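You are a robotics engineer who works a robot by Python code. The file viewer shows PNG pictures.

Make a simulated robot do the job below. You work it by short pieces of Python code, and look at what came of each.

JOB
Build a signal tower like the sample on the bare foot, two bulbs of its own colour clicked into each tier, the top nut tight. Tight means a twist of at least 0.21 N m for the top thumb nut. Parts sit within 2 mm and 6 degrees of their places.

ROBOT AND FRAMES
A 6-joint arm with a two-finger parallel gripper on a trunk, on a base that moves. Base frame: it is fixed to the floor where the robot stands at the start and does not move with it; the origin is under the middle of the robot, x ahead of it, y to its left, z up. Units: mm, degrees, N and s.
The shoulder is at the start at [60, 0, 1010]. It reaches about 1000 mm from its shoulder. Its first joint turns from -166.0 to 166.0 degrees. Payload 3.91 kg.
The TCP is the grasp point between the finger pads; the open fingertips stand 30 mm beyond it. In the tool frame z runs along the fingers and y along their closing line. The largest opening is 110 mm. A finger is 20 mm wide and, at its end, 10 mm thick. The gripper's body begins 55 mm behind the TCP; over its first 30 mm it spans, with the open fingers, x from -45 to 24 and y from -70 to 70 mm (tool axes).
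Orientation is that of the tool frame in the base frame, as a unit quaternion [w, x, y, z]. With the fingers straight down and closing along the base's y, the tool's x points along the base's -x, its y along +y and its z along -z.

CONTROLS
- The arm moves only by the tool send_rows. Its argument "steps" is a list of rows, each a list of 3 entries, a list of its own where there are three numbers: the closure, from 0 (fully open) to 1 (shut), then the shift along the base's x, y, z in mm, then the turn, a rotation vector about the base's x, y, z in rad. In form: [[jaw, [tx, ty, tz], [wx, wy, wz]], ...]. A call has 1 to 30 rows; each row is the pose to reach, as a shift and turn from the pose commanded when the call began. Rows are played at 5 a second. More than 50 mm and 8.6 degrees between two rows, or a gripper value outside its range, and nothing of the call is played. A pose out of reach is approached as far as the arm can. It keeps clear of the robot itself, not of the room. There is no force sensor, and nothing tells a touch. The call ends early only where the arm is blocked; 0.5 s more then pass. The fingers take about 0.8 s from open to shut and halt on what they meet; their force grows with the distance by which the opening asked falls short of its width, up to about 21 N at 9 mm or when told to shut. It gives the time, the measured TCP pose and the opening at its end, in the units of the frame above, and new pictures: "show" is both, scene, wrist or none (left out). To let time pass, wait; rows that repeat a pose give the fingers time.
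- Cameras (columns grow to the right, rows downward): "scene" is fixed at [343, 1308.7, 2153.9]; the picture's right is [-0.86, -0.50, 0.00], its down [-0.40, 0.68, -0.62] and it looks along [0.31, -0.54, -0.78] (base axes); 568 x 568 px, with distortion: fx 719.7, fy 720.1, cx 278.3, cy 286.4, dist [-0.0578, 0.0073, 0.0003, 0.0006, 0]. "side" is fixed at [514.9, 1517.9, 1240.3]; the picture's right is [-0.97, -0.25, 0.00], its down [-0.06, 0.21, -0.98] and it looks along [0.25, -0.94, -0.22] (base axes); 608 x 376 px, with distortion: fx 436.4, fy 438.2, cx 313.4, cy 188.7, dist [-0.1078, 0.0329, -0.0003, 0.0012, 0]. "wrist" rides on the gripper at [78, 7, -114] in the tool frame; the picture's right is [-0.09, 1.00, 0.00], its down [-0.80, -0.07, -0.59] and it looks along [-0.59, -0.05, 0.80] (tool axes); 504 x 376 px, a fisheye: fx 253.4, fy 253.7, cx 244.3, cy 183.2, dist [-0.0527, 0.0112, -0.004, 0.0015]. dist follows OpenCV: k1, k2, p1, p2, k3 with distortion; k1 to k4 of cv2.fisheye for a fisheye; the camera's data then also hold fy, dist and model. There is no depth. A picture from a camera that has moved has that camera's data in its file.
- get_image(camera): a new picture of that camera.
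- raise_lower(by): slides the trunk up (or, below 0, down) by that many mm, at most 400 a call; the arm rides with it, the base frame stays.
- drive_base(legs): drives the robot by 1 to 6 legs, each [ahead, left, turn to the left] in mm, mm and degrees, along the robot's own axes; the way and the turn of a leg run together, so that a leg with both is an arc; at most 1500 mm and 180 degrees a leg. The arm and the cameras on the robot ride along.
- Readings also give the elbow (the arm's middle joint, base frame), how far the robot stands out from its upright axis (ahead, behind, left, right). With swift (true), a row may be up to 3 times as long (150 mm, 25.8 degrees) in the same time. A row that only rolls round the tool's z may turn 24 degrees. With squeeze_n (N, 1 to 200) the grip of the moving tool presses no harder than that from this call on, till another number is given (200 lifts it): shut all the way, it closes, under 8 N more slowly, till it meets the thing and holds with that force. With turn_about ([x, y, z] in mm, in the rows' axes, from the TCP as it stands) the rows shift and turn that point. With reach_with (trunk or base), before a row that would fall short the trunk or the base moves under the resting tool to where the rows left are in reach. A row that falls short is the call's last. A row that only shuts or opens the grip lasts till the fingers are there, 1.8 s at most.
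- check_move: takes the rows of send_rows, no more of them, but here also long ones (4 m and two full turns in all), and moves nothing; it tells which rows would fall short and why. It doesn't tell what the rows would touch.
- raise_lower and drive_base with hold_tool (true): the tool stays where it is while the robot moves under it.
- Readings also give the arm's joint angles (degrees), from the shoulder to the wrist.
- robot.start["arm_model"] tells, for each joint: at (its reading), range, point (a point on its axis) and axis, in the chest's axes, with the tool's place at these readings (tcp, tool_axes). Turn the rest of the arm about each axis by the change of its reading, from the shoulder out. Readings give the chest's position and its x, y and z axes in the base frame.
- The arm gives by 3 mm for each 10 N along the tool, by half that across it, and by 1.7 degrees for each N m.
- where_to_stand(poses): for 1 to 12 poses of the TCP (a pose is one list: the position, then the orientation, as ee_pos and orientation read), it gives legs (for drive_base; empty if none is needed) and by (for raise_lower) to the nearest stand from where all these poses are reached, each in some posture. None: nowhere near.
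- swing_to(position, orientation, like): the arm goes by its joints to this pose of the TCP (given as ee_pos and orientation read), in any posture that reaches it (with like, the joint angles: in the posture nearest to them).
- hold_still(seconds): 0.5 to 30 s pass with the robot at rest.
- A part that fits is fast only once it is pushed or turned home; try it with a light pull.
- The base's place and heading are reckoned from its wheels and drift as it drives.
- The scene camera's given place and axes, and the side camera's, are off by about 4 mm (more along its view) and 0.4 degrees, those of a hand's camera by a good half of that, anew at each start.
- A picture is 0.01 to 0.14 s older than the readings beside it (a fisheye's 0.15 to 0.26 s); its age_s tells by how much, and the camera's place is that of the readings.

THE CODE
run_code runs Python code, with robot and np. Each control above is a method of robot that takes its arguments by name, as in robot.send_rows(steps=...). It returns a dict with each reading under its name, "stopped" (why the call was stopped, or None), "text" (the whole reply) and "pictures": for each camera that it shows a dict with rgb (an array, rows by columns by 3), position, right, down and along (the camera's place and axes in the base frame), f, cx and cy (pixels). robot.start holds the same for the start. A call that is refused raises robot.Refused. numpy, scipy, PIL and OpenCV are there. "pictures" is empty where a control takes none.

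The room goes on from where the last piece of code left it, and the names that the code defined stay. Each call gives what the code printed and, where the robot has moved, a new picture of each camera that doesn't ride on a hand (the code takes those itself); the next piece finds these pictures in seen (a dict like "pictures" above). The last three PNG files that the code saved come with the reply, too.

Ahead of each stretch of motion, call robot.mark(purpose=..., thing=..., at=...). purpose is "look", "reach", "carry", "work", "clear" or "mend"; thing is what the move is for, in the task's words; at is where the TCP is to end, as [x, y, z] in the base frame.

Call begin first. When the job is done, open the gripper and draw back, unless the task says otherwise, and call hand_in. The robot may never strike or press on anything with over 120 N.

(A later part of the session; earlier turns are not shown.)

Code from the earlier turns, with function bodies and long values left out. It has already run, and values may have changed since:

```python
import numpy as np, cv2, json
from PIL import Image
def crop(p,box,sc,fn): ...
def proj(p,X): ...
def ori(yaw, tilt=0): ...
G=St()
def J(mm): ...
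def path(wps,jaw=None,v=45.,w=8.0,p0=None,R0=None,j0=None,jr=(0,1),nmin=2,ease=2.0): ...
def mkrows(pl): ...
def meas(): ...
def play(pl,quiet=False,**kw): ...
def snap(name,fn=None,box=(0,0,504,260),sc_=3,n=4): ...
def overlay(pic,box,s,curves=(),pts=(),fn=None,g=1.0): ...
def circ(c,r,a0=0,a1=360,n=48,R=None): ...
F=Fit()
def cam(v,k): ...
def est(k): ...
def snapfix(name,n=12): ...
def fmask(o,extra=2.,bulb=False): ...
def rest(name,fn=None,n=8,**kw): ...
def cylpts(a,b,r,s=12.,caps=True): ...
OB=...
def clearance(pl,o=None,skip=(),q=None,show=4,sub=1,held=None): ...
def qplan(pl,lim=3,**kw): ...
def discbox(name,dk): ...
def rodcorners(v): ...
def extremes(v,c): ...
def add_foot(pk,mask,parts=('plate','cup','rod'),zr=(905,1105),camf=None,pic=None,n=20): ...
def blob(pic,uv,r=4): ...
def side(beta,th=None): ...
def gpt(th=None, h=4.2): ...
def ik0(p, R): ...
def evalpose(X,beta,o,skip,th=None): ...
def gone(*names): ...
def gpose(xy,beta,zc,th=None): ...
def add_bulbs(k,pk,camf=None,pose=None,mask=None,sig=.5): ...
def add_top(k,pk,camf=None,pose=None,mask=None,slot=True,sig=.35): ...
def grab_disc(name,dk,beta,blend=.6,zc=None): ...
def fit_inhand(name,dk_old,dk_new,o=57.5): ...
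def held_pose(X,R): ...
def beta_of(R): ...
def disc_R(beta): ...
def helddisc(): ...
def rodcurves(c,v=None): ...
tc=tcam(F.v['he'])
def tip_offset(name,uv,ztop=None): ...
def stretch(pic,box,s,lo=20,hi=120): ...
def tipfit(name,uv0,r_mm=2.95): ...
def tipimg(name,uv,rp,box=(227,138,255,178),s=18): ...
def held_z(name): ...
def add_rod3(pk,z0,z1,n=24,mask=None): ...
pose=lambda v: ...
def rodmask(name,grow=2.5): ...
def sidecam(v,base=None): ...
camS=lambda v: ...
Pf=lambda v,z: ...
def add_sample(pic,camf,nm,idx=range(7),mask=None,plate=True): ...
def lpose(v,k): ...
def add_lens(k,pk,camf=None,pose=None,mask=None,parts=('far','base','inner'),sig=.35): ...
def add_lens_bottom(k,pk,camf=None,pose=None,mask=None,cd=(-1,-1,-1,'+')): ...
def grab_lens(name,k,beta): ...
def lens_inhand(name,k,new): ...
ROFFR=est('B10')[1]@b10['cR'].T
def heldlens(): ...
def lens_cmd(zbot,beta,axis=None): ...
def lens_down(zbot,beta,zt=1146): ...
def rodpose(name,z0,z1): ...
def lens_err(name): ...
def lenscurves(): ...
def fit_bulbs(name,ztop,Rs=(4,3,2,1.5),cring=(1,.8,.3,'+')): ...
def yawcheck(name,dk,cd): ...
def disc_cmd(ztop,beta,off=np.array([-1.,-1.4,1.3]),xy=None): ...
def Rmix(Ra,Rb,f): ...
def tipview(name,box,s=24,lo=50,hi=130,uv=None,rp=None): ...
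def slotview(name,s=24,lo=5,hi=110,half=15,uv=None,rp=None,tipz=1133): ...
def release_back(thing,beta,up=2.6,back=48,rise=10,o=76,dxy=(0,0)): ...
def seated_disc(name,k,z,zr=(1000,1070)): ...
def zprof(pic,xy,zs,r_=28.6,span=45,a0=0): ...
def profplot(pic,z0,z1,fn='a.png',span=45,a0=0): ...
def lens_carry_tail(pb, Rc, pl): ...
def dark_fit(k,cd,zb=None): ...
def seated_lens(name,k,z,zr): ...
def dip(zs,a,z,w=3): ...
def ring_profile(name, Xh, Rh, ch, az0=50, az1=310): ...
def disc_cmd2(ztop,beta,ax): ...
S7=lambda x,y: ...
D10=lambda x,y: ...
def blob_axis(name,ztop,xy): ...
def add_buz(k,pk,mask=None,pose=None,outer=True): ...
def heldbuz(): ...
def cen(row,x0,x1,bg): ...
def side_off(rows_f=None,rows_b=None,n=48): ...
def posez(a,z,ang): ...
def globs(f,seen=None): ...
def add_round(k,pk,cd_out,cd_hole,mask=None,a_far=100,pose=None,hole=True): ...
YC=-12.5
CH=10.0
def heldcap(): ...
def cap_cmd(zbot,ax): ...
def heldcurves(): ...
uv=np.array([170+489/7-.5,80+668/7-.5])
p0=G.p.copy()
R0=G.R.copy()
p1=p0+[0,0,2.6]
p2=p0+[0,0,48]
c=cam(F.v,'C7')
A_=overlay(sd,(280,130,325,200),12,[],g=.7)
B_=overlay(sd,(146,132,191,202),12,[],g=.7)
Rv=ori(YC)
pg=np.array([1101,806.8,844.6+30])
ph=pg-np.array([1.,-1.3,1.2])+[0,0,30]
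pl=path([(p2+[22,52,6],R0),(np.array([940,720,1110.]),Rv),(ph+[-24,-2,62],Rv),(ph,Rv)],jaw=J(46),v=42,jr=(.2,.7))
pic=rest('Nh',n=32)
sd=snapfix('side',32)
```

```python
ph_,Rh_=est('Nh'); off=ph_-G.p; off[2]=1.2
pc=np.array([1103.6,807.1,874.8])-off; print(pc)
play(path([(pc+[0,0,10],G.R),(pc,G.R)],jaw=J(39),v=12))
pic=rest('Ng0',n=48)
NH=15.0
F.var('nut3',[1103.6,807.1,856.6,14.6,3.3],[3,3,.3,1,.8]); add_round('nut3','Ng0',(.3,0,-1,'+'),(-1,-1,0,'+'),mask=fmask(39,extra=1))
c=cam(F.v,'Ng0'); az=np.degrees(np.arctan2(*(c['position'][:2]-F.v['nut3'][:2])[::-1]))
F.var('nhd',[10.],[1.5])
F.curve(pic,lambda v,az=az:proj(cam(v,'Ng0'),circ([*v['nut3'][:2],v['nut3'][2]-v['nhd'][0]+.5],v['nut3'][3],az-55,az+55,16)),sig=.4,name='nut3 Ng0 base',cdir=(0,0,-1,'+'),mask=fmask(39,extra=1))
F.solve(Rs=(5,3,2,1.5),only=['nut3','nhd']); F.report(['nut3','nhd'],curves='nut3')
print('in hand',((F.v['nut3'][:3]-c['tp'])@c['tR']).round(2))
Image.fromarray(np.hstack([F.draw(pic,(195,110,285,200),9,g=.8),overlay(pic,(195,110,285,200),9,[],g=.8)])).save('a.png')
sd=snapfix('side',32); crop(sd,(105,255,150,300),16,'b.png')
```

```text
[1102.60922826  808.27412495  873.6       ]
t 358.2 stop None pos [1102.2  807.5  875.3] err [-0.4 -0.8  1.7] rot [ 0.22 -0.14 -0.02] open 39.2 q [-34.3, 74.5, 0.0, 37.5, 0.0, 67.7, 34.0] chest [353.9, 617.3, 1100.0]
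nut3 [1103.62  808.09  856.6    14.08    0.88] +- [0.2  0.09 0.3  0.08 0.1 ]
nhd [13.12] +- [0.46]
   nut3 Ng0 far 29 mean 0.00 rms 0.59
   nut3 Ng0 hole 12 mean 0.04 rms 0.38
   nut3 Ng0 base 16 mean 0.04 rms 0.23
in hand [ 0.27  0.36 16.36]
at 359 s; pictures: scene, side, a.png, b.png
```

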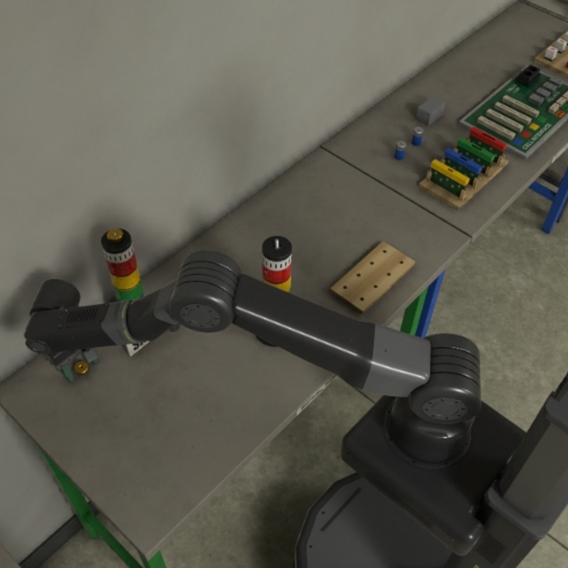

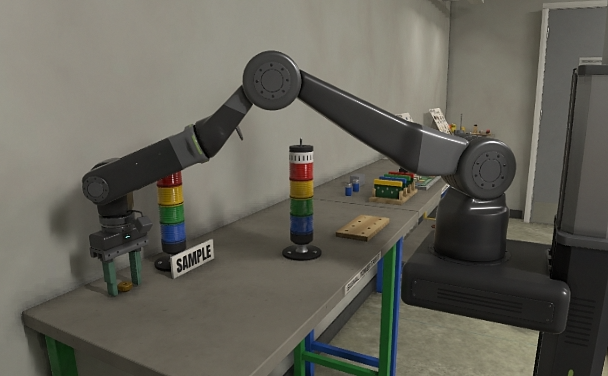

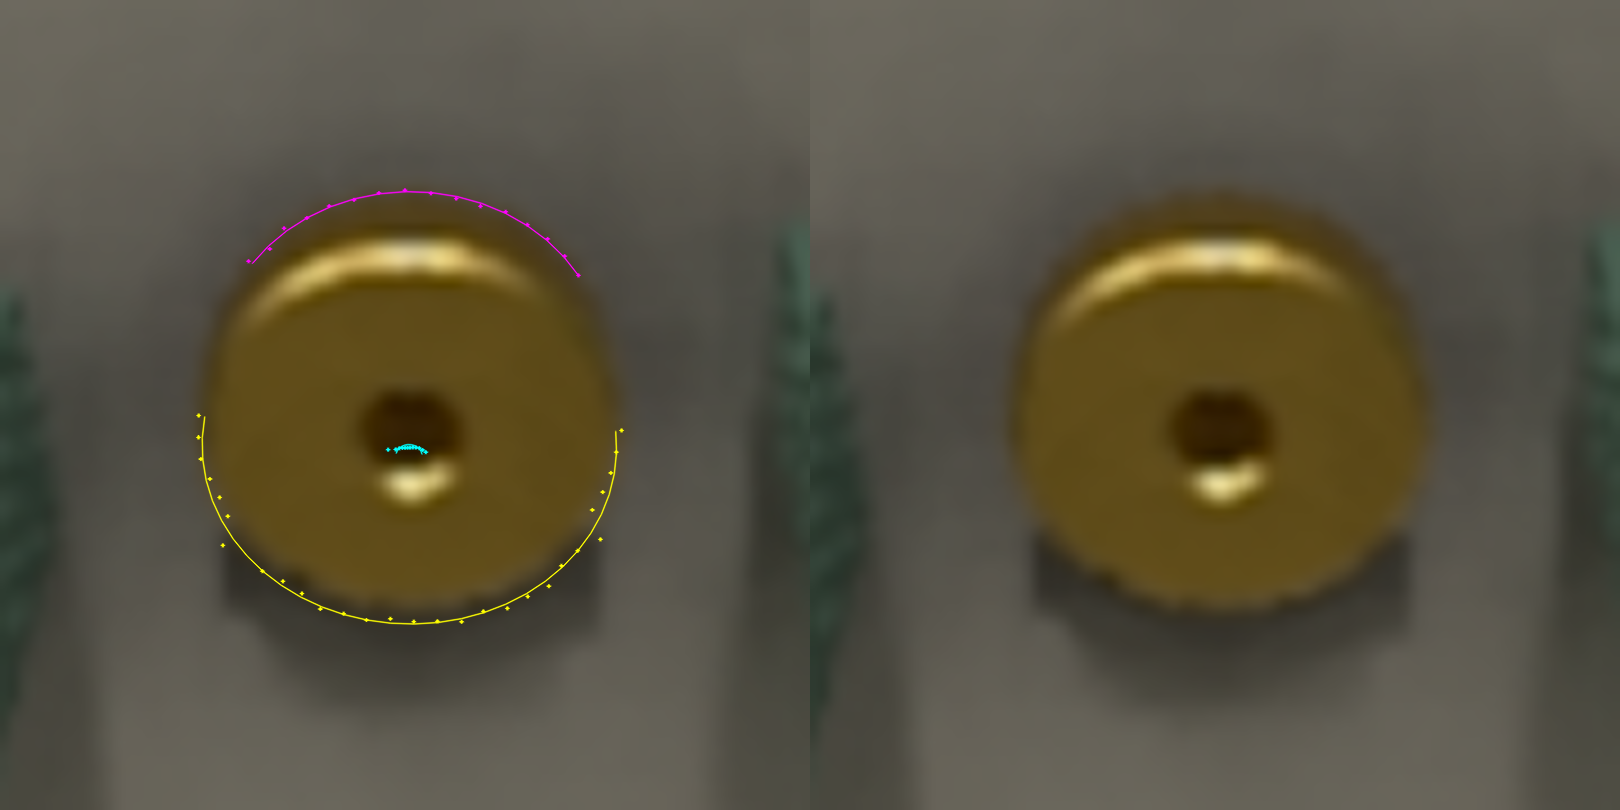

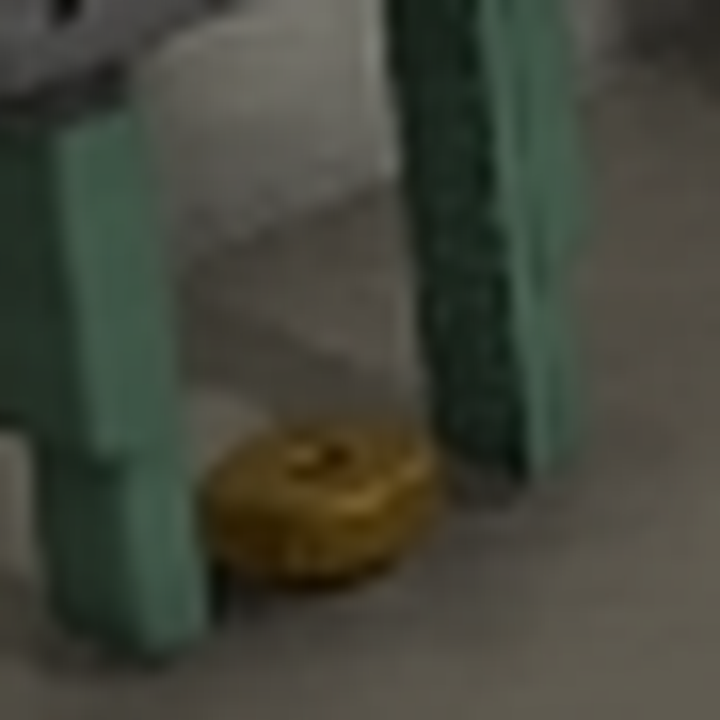

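```python
print(pic['tp'],pic['cp'],proj(tc,[[0,0,18.2],[0,0,17.2],[1,0,18.2]]))
F.cur=[c_ for c_ in F.cur if not c_['name'].startswith('nut3')]
play([(J(22),G.p,G.R),(1.,G.p,G.R)])
pic=rest('Ng',n=48); print(pic['tp'],G.r['opening'])
def nutcurves(Xh): return [proj(tc,Xh+P) for P in(circ([0,0,.8],14.8),circ([0,0,.3],3.6),circ([0,0,9.3],14.8))]
Image.fromarray(np.hstack([overlay(pic,(195,110,285,200),9,nutcurves(np.array([0,0,18.2])),g=.8),overlay(pic,(195,110,285,200),9,[],g=.8)])).save('a.png')
f=pic['f32']; print(f[128:184,238:243].mean(1)[:,0].round().astype(int)); print(f[128:184,238:243].mean(1)[:,2].round().astype(int))
```

```text
[1104.1  807.   873. ] [1102.60922826  808.27412495  873.6       ] [[239.44601549 159.2695121 ]
 [239.42042799 160.10689873]
 [239.289823   157.87674796]]
t 361.0 stop None pos [1102.4  806.9  875.4] err [-0.2 -1.4  1.8] rot [ 0.11 -0.01  0.1 ] open 27.2 q [-34.3, 74.5, 0.0, 37.6, 0.0, 67.8, 33.9] chest [353.9, 617.3, 1100.0]
[1102.4  806.9  875.3] 27.2
[ 65  64  63  64  61  61  62  62  75 128 192 222 164  97  67  65  66  66  66  65  65  64  65  64  61  58  49  37  33  35  37  36  34  44  94 163 202 160  98  66  63  64  64  65  65  66  66  67  66  59  49  36  31  32
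  34  38]
[ 55  54  51  46  33  22  16   9  11  51 107 137  84  26   5   9  12  12  12  11  11  11  12  12  11  12   7   0   0   0   2   1   0   0  25  76 110  77  29   7   9  11  11  11  11  11  12  13  16  19  21  19  21  24
  26  29]
at 362 s; pictures: scene, side, a.png
```

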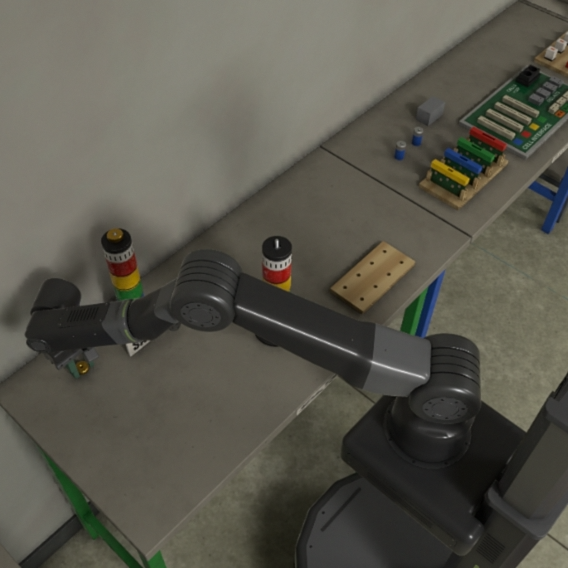

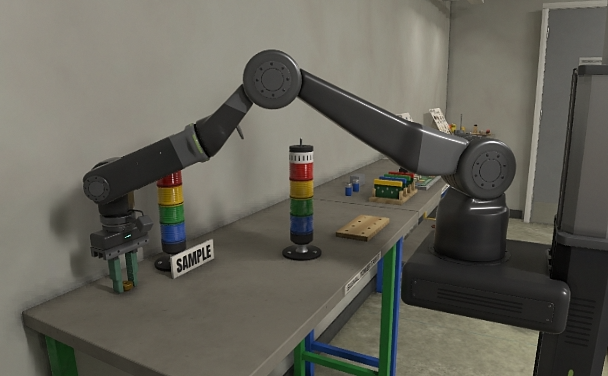

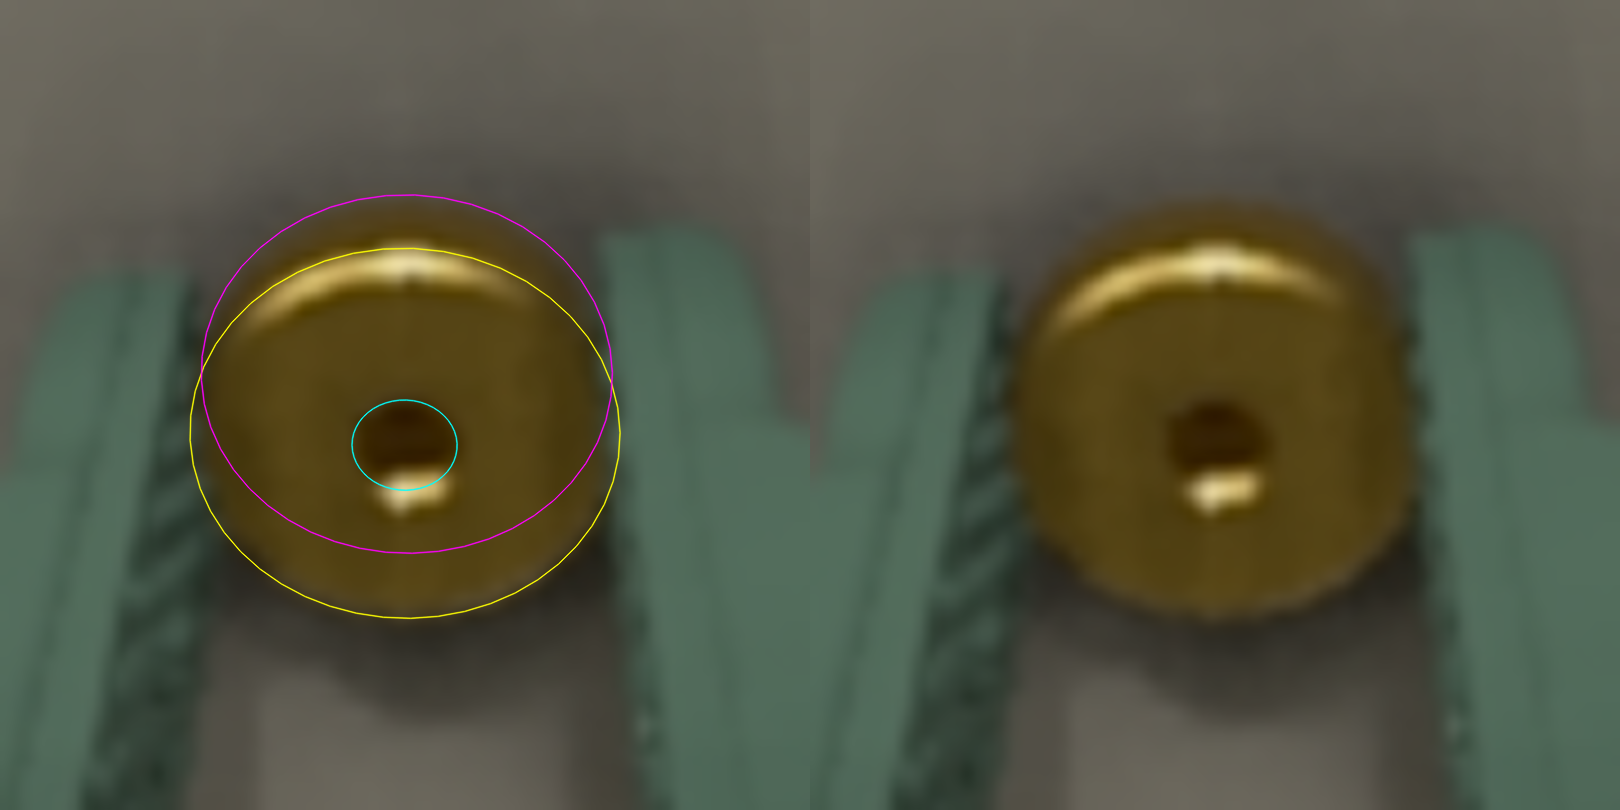

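```python
gone('nut'); G.Xh=np.array([-.3,.2,18.2]); G.Rh=np.diag([-1.,1,-1])
def heldnut(): return G.Xh+cylpts([0,0,0],[0,0,NH],14.6,8)
TILT=Rmix(np.eye(3),ROFFR.T,.5)
def vori(yaw): return TILT@ori(yaw)
AXn=np.array([803.65,502.75]); Y0=155.
def nut_cmd(zbot,yaw,ax=None):
    ax=AXn if ax is None else ax; R=vori(yaw); return np.array([ax[0],ax[1],zbot-1.3])-R@(G.Xh+[0,0,NH]),R
pt,Rc=nut_cmd(1137,Y0); print(pt)
pl=path([(G.p+[-5,0,42],ori(YC+2)),(np.array([1020,775,1010.]),ori(YC+25)),(np.array([915,680,1120.]),vori(YC+75)),(pt+[40,66,18],vori(YC+130)),(pt+[5,8,20],vori(Y0-5)),(pt+[0,0,12],Rc)],v=40,w=8.2)
pl=pl[:-1]+[(1.,pt+[0,0,z],Rc) for z in(11,5,1,0)]
L,qs=clearance(pl[:-3],o=28,held=heldnut(),show=9); print([(round(p[0]),round(p[1]),round(p[2])) for j,p,R in pl]); print(qs[-1].round())
print(robot.check_move(steps=mkrows(pl))['text'][:200])
```

```text
[ 803.99903564  502.73935126 1168.9001214 ]
n 24 q [ -35.   15.   37.   -0.   68. -160.] [-8. 74. 90.  0. 77. 34.] ikerr 0.0 dq [ 2.  6.  7.  0.  2. 10.]
  clear [('held-table', 11, 0), ('held-rod', 12, 23), ('finger-table', 14, 0), ('finger-rod', 16, 23), ('held-stack', 35, 23), ('finger-stack', 38, 23), ('body-sample', 39, 6), ('wrist-wall', 39, 0), ('body-wall', 54, 0)]
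[(1102, 808, 885), (1097, 808, 916), (1080, 803, 950), (1054, 792, 977), (1027, 779, 1002), (1005, 766, 1026), (986, 751, 1047), (969, 737, 1066), (952, 721, 1082), (937, 706, 1098), (923, 689, 1112), (909, 672, 1126), (897, 656, 1140), (886, 639, 1152), (876, 623, 1164), (867, 607, 1174), (857, 591, 1181), (848, 575, 1186), (838, 560, 1187), (830, 545, 1188), (821, 531, 1189), (813, 517, 1189), (806, 507, 1186), (804, 503, 1180), (804, 503, 1174), (804, 503, 1170), (804, 503, 1169)]
[  -8.   15.    0.   90.    0.   75. -160.    0.]
every row is in reach
at 362 s; pictures: scene, side
```

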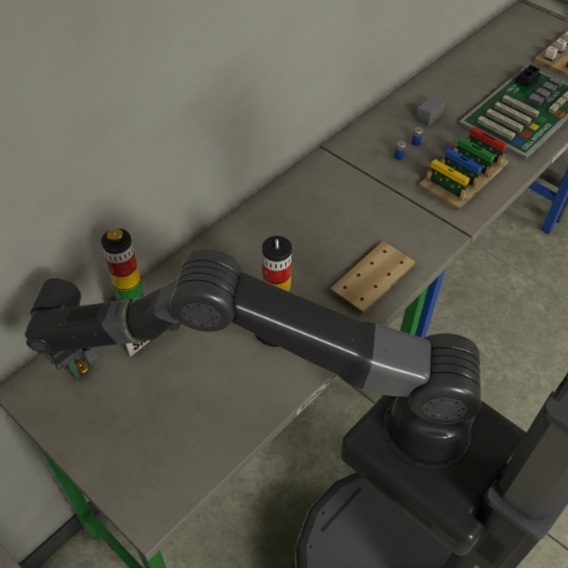

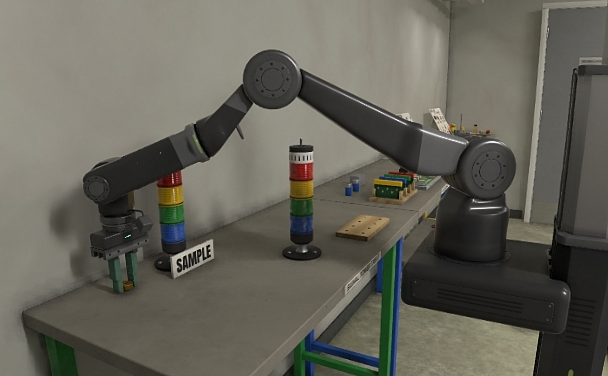

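```python
pl=path([(G.p+[-5,2,42],ori(YC+2)),(np.array([1015,788,1010.]),ori(YC+25)),(np.array([908,685,1120.]),vori(YC+75)),(pt+[38,66,18],vori(YC+130)),(pt+[5,8,20],vori(Y0-5)),(pt+[0,0,12],Rc)],v=40,w=8.2)
pl=pl[:-1]+[(1.,pt+[0,0,z],Rc) for z in(11,5,1,0)]
qplan(pl,o=28,held=heldnut(),show=7)
robot.mark(purpose='carry',thing='top thumb nut',at=[float(x) for x in pt-[0,0,6]])
play(pl)
pic=rest('N4',n=32)
def cap_fit(name,zt=1111.5):
    k='cs_'+name; F.cur=[c_ for c_ in F.cur if not c_['name'].startswith(k+' ')]
    F.var(k,[*F.v['foot'],zt],[3,3,1.0]); c=cam(F.v,name); az=np.degrees(np.arctan2(*(c['position'][:2]-F.v['foot'])[::-1])); fm=fmask(G.pics[name]['open'],extra=2)
    nm=np.ones((376,504),np.uint8); cv2.fillConvexPoly(nm,cv2.convexHull(proj(tc,G.Xh+cylpts([0,0,0],[0,0,10],16.5,8)).round().astype(np.int32)),0)
    mk=lambda uv:fm(uv)&(nm[np.clip(uv[:,1].round().astype(int),0,375),np.clip(uv[:,0].round().astype(int),0,503)]>0)
    F.curve(G.pics[name],lambda v:proj(cam(v,name),circ(v[k]-[0,0,.5],28.85,az+80,az+280,50)),sig=.3,name=k+' far',cdir=(-1,-1,-1,'+'),mask=mk)
    F.curve(G.pics[name],lambda v:proj(cam(v,name),circ(v[k]-[0,0,CH-.5],28.85,az-60,az+60,30)),sig=.3,name=k+' base',cdir=(-1,-1,-1,'+'),mask=mk)
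    F.solve(Rs=(6,4,2,1.5),only=[k]); F.report([k],curves=k)
    nb=c['tp']+c['tR']@(G.Xh+[0,0,NH]); d=F.v[k]-nb; print('cap top - nut bottom',d.round(2),'tool axes',(d@c['tR']).round(2),' cap in tool',((F.v[k]-c['tp'])@c['tR']).round(2)); return d
cap_fit('N4'); cap_fit('C7')
Image.fromarray(np.hstack([F.draw(pic,(185,75,300,195),7,g=.8),overlay(pic,(185,75,300,195),7,nutcurves(G.Xh),g=.8)])).save('a.png')
sd=snapfix('side',48); G.sd_N4=sd; crop(sd,(280,115,325,160),16,'b.png')
```

```text
n 27 q [ -36.   15.   37.   -0.   68. -160.] [-8. 74. 91.  0. 77. 34.] ikerr 0.0 dq [ 2.  6.  7.  0.  2. 10.]
  clear [('held-rod', 1, 26), ('finger-rod', 6, 26), ('held-table', 11, 0), ('finger-table', 14, 0), ('held-stack', 24, 26), ('finger-stack', 27, 26), ('wrist-wall', 39, 0)]
t 367.8 stop None pos [ 803.8  502.  1171. ] err [-0.2 -0.7  2.1] rot [-0.22  0.04 -0.23] open 27.2 q [-7.6, 15.9, 0.0, 90.8, -0.2, 73.3, -160.0] chest [351.8, 617.6, 1100.6]
cs_N4 [ 804.14  502.48 1111.73] +- [0.11 0.09 0.46]
   cs_N4 far 9 mean 0.05 rms 0.19
   cs_N4 base 30 mean -0.05 rms 0.31
cap top - nut bottom [  0.4   0.1 -25.6] tool axes [ 0.31 -0.33 25.6 ]  cap in tool [ 0.01 -0.13 58.8 ]
cs_C7 [ 803.78  501.42 1111.28] +- [0.09 0.05 0.25]
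   cs_C7 far 26 mean 0.02 rms 0.13
   cs_C7 base 30 mean -0.06 rms 0.25
cap top - nut bottom [  0.1    0.49 -32.66] tool axes [-0.12  0.3  32.66]  cap in tool [-0.42  0.5  65.86]
at 368 s; pictures: scene, side, a.png, b.png
```

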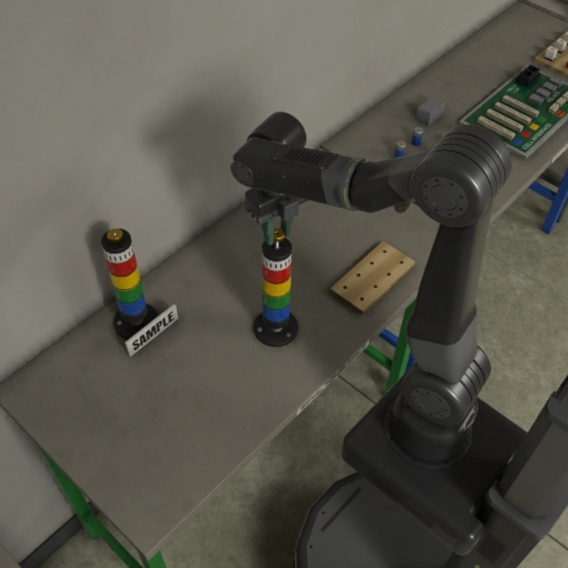

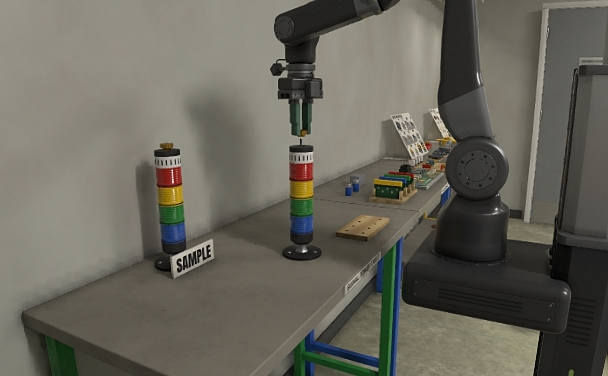

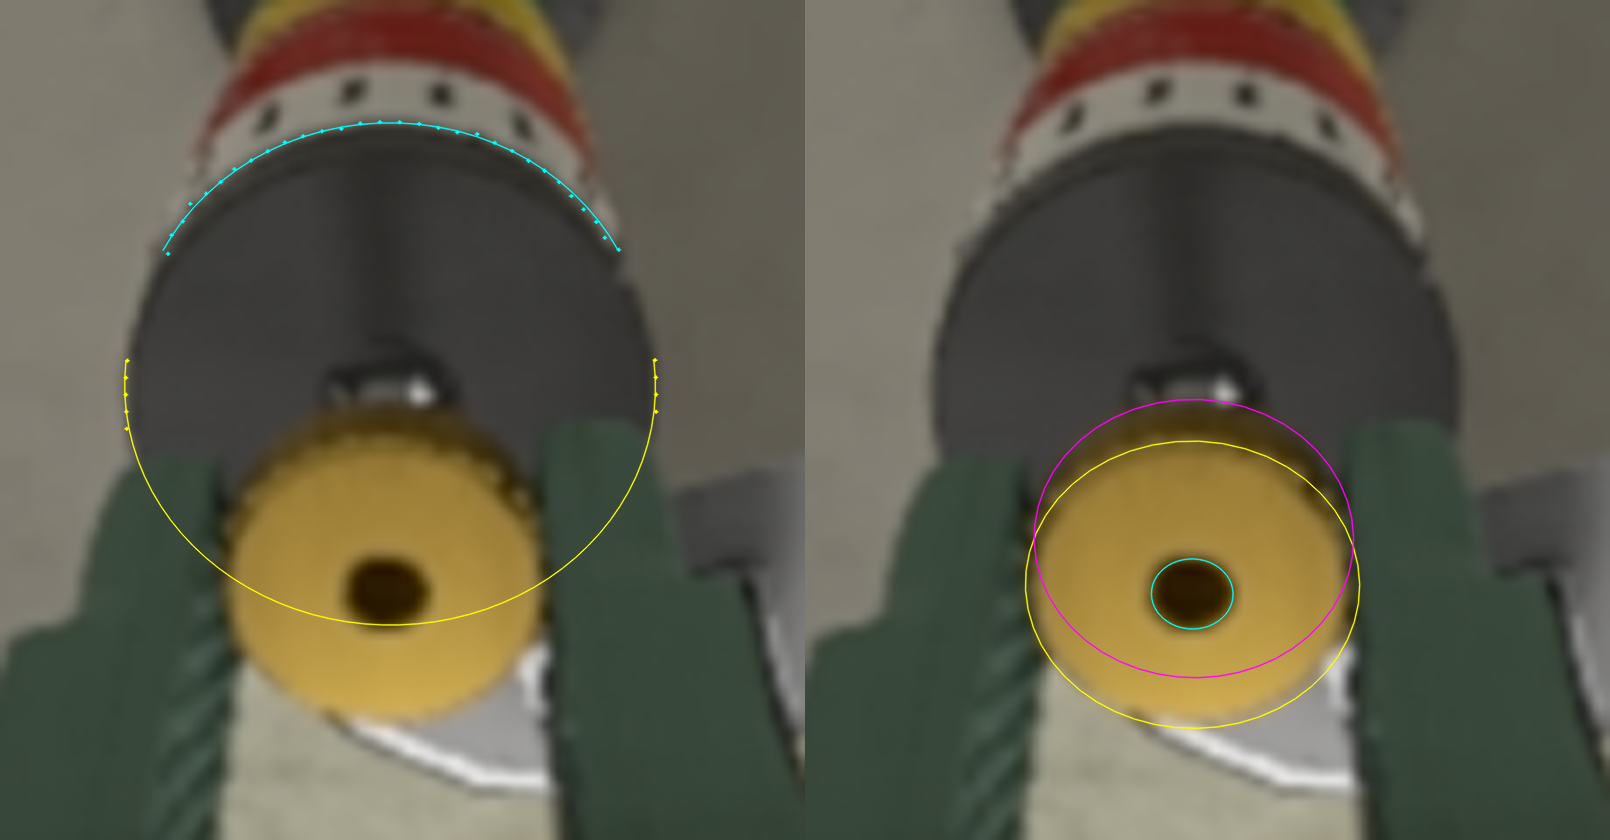

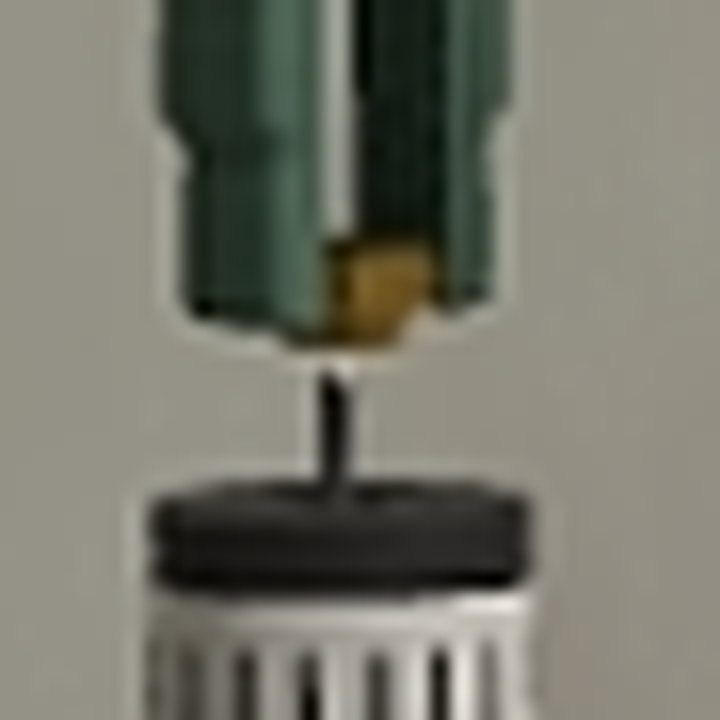

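```python
import inspect
w=snap('N5','a.png',box=(100,60,400,300),sc_=4,n=6)
sd=snapfix('side')
uv=proj(camS(F.v) if False else sd,np.array([[803,500.4,1133.]]))
print(uv)
u,v=uv[0]
crop(sd,(int(u-40),int(v-45),int(u+40),int(v+35)),10,'b.png')
```

```text
[[305.33063154 137.01731885]]
at 368 s; pictures: a.png, b.png
```

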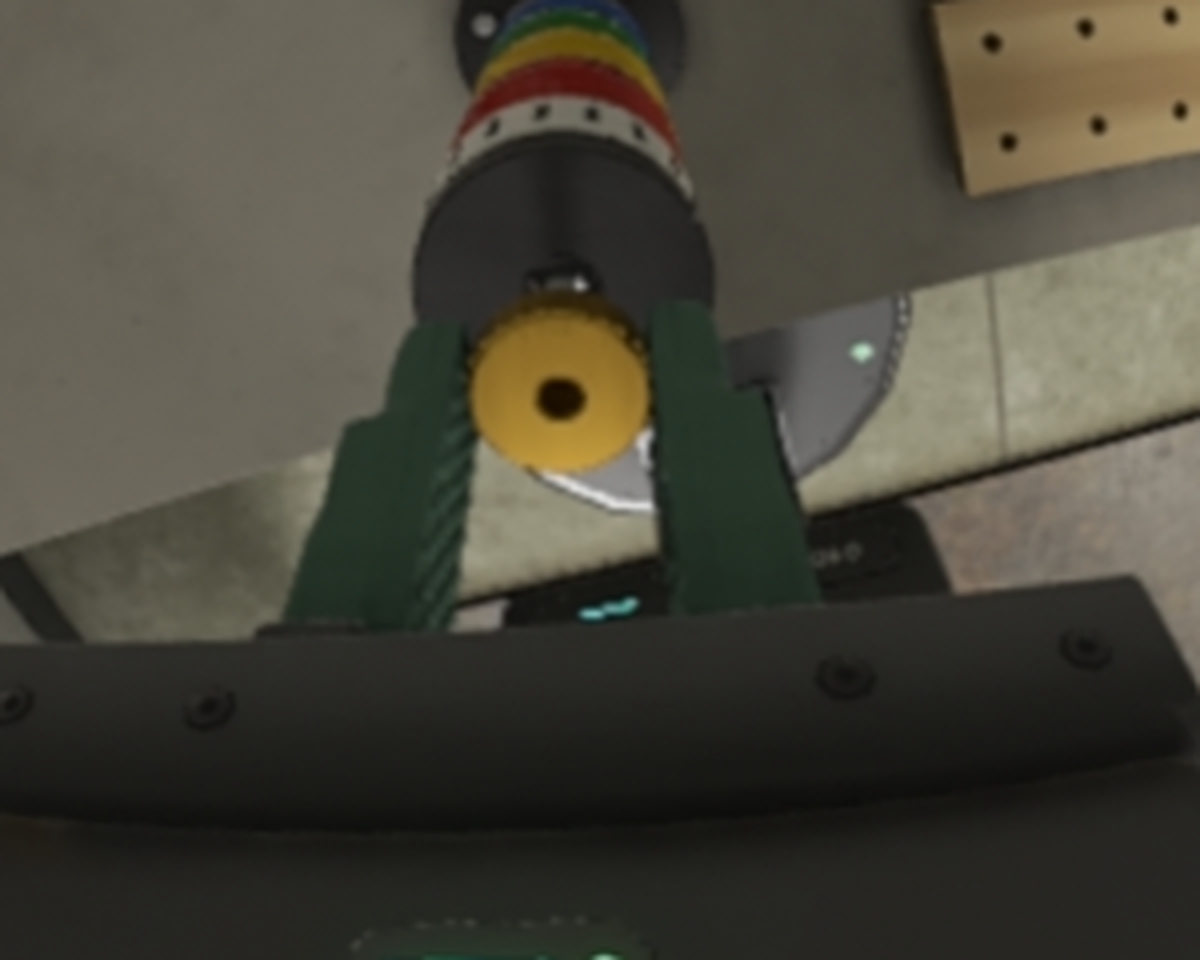

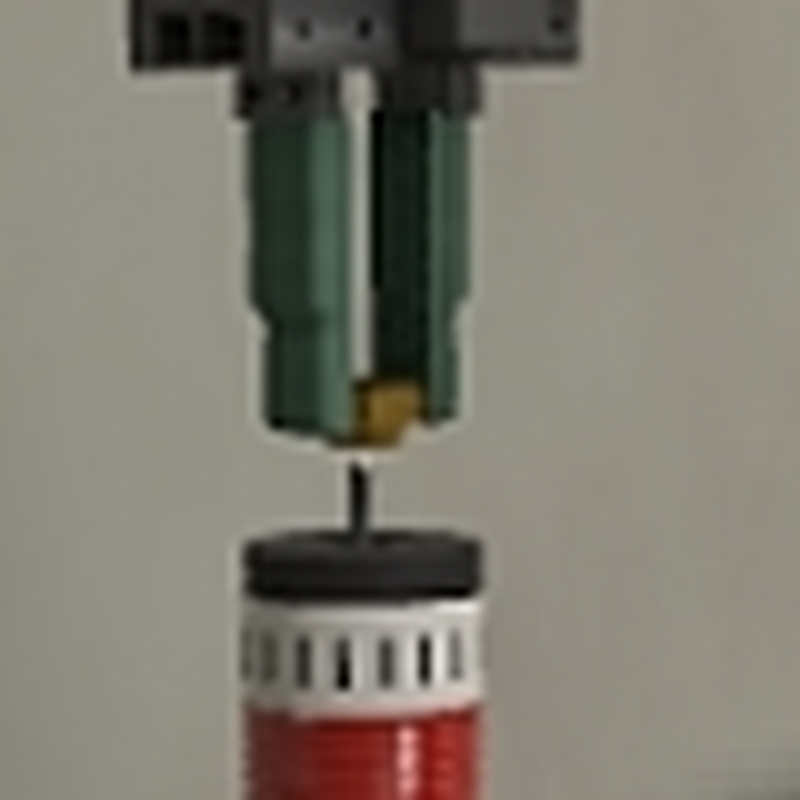

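```python
p=G.p+np.array([0,0,-7.0])
robot.mark(purpose='carry',thing='top thumb nut',at=[float(x) for x in p])
play(path([(p,None)],v=2.0))
rest('N6','a.png',box=(140,80,340,240),sc_=5)
print(meas()[0]-G.p)
cap_fit('N6')
sd=snapfix('side'); crop(sd,(int(u-40),int(v-45),int(u+40),int(v+35)),10,'b.png')
```

```text
t 369.6 stop None pos [ 804.   501.9 1162.7] err [ 0.  -0.8  0.8] rot [-0.22  0.04 -0.23] open 27.2 q [-7.5, 16.4, 0.0, 91.4, -0.1, 72.2, -160.1] chest [351.8, 617.6, 1100.5]
[-0.09903564 -0.83935126  0.9998786 ]
cs_N6 [ 804.09  502.7  1111.76] +- [0.13 0.11 0.53]
   cs_N6 far 6 mean 0.17 rms 0.22
   cs_N6 base 30 mean -0.06 rms 0.38
cap top - nut bottom [ -0.08   0.85 -18.32] tool axes [-0.45 -0.81 18.32]  cap in tool [-0.75 -0.61 51.52]
at 370 s; pictures: scene, side, a.png, b.png
```

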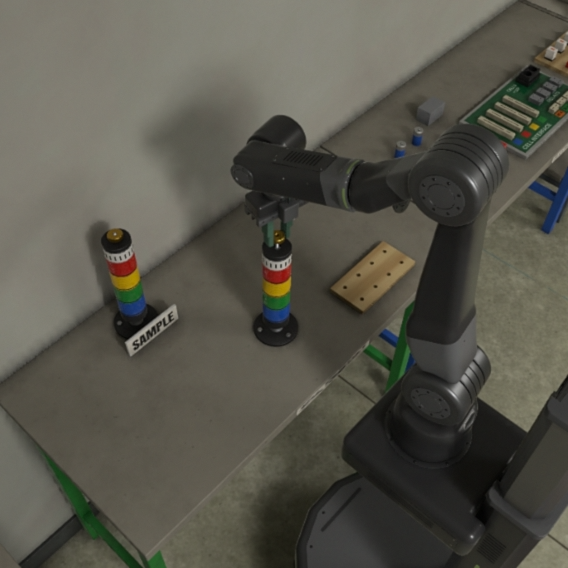

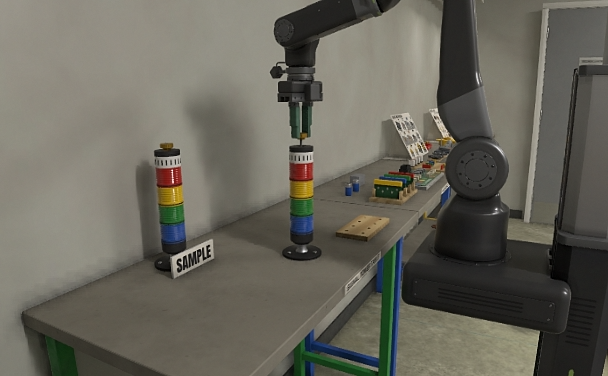

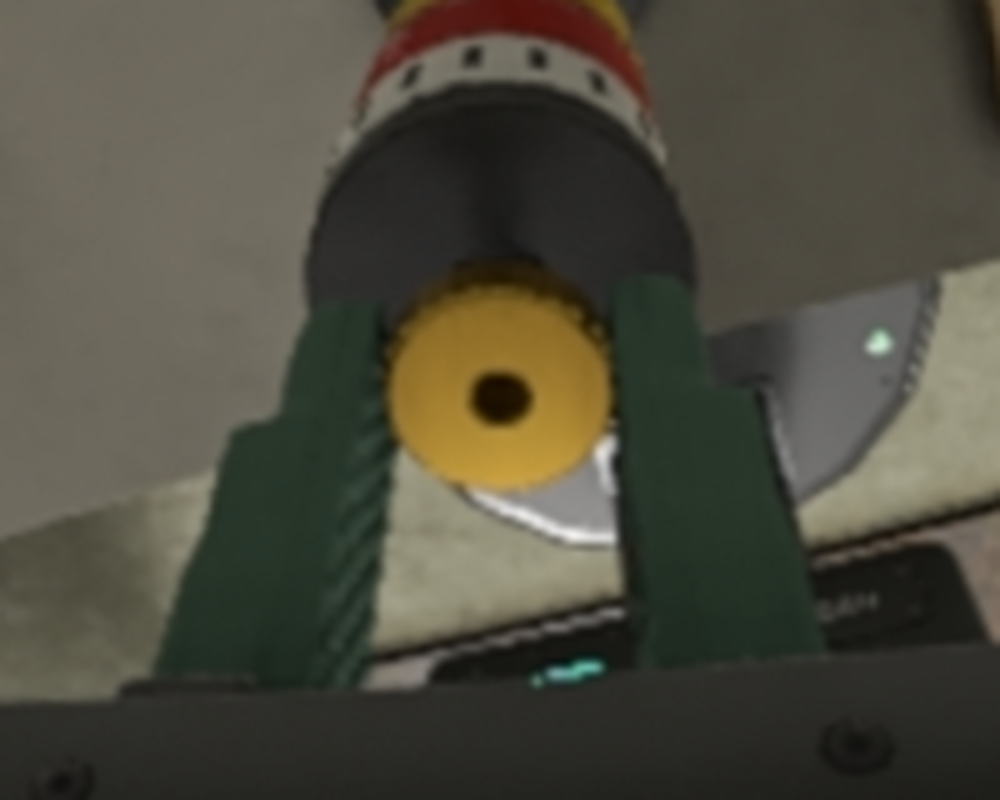

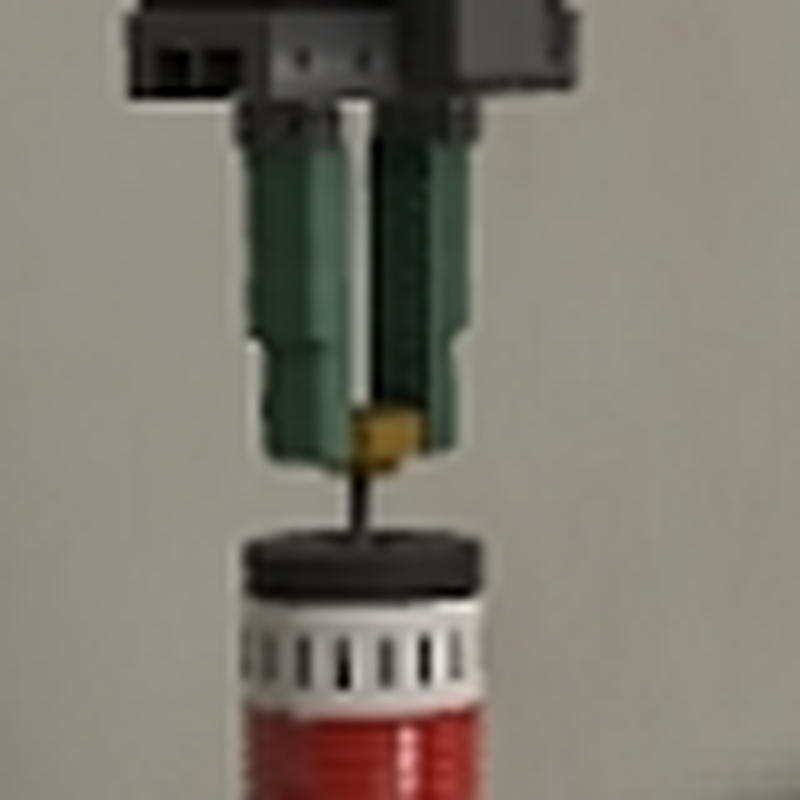

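```python
p=G.p+np.array([0,0,-5.0])
robot.mark(purpose='carry',thing='top thumb nut',at=[float(x) for x in p])
play(path([(p,None)],v=2.0))
rest('N7','a.png',box=(140,80,340,240),sc_=5)
print(meas()[0]-G.p)
cap_fit('N7')
sd=snapfix('side'); crop(sd,(int(u-40),int(v-45),int(u+40),int(v+35)),10,'b.png')
```

```text
t 371.3 stop None pos [ 804.7  501.  1158.4] err [ 0.7 -1.7  1.5] rot [-0.22  0.04 -0.23] open 27.2 q [-7.5, 16.7, 0.0, 91.9, -0.1, 71.4, -160.1] chest [351.8, 617.6, 1100.6]
[ 0.70096436 -1.63935126  1.4998786 ]
cs_N7 [ 804.08  501.73 1111.5 ] +- [0.14 0.1  0.54]
   cs_N7 far 5 mean 0.07 rms 0.20
   cs_N7 base 30 mean 0.02 rms 0.38
cap top - nut bottom [ -0.11   0.66 -13.56] tool axes [-0.4  -0.58 13.56]  cap in tool [-0.7  -0.38 46.76]
at 372 s; pictures: scene, side, a.png, b.png
```

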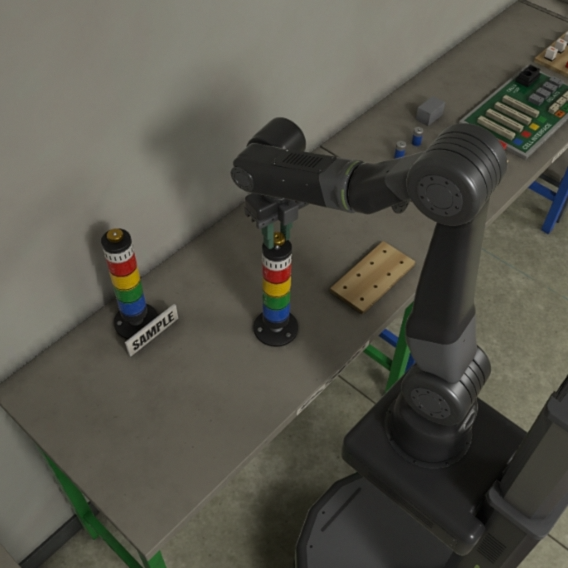

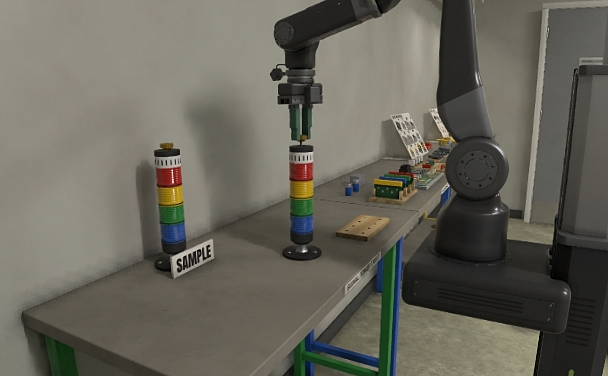

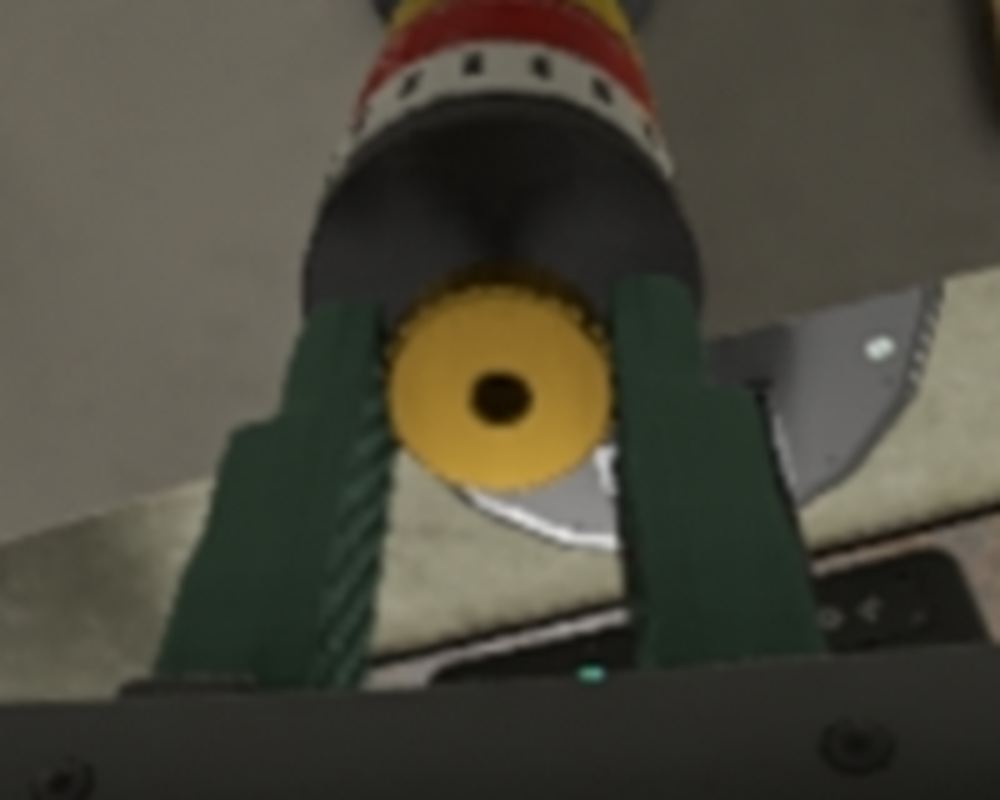

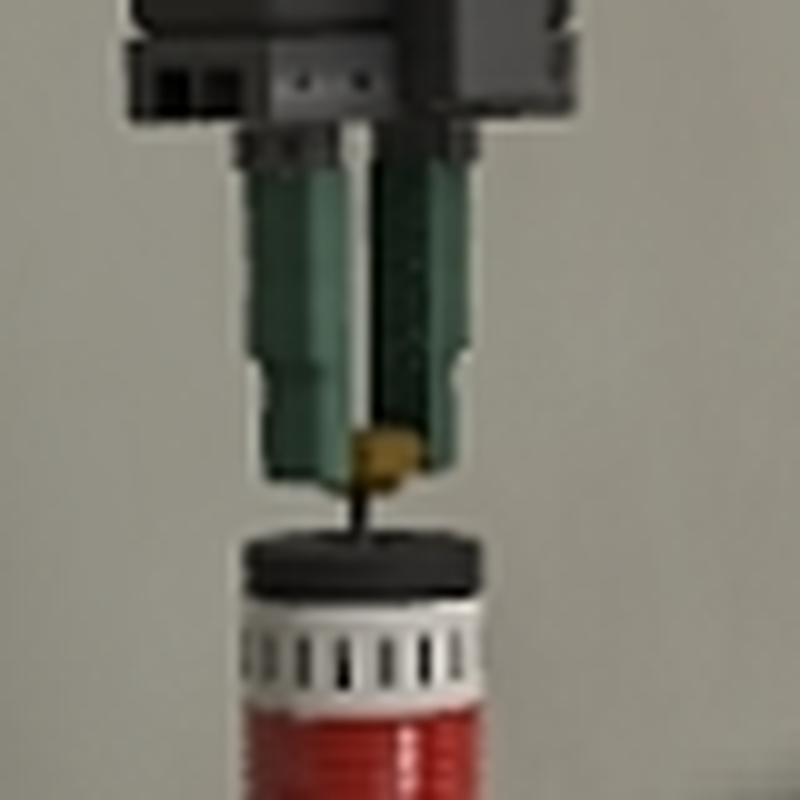

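```python
p=G.p+np.array([0,0,-6.0])
robot.mark(purpose='carry',thing='top thumb nut',at=[float(x) for x in p])
play(path([(p,None)],v=2.0))
rest('N8','a.png',box=(140,80,340,240),sc_=5)
print(meas()[0]-G.p)
cap_fit('N8')
sd=snapfix('side'); crop(sd,(int(u-40),int(v-45),int(u+40),int(v+35)),10,'b.png')
```

```text
t 373.1 stop None pos [ 803.6  500.  1151.9] err [-0.4 -2.7  1. ] rot [-0.22  0.04 -0.23] open 27.6 q [-7.6, 17.0, 0.0, 92.7, -0.2, 70.2, -160.0] chest [352.1, 617.2, 1100.5]
[-0.39903564 -2.73935126  0.9998786 ]
cs_N8 [ 803.83  501.58 1112.31] +- [0.16 0.11 0.59]
   cs_N8 far 4 mean 0.22 rms 0.31
   cs_N8 base 30 mean -0.03 rms 0.42
cap top - nut bottom [-0.05  0.25 -6.  ] tool axes [-0.18 -0.22  6.  ]  cap in tool [-0.48 -0.02 39.2 ]
at 374 s; pictures: scene, side, a.png, b.png
```

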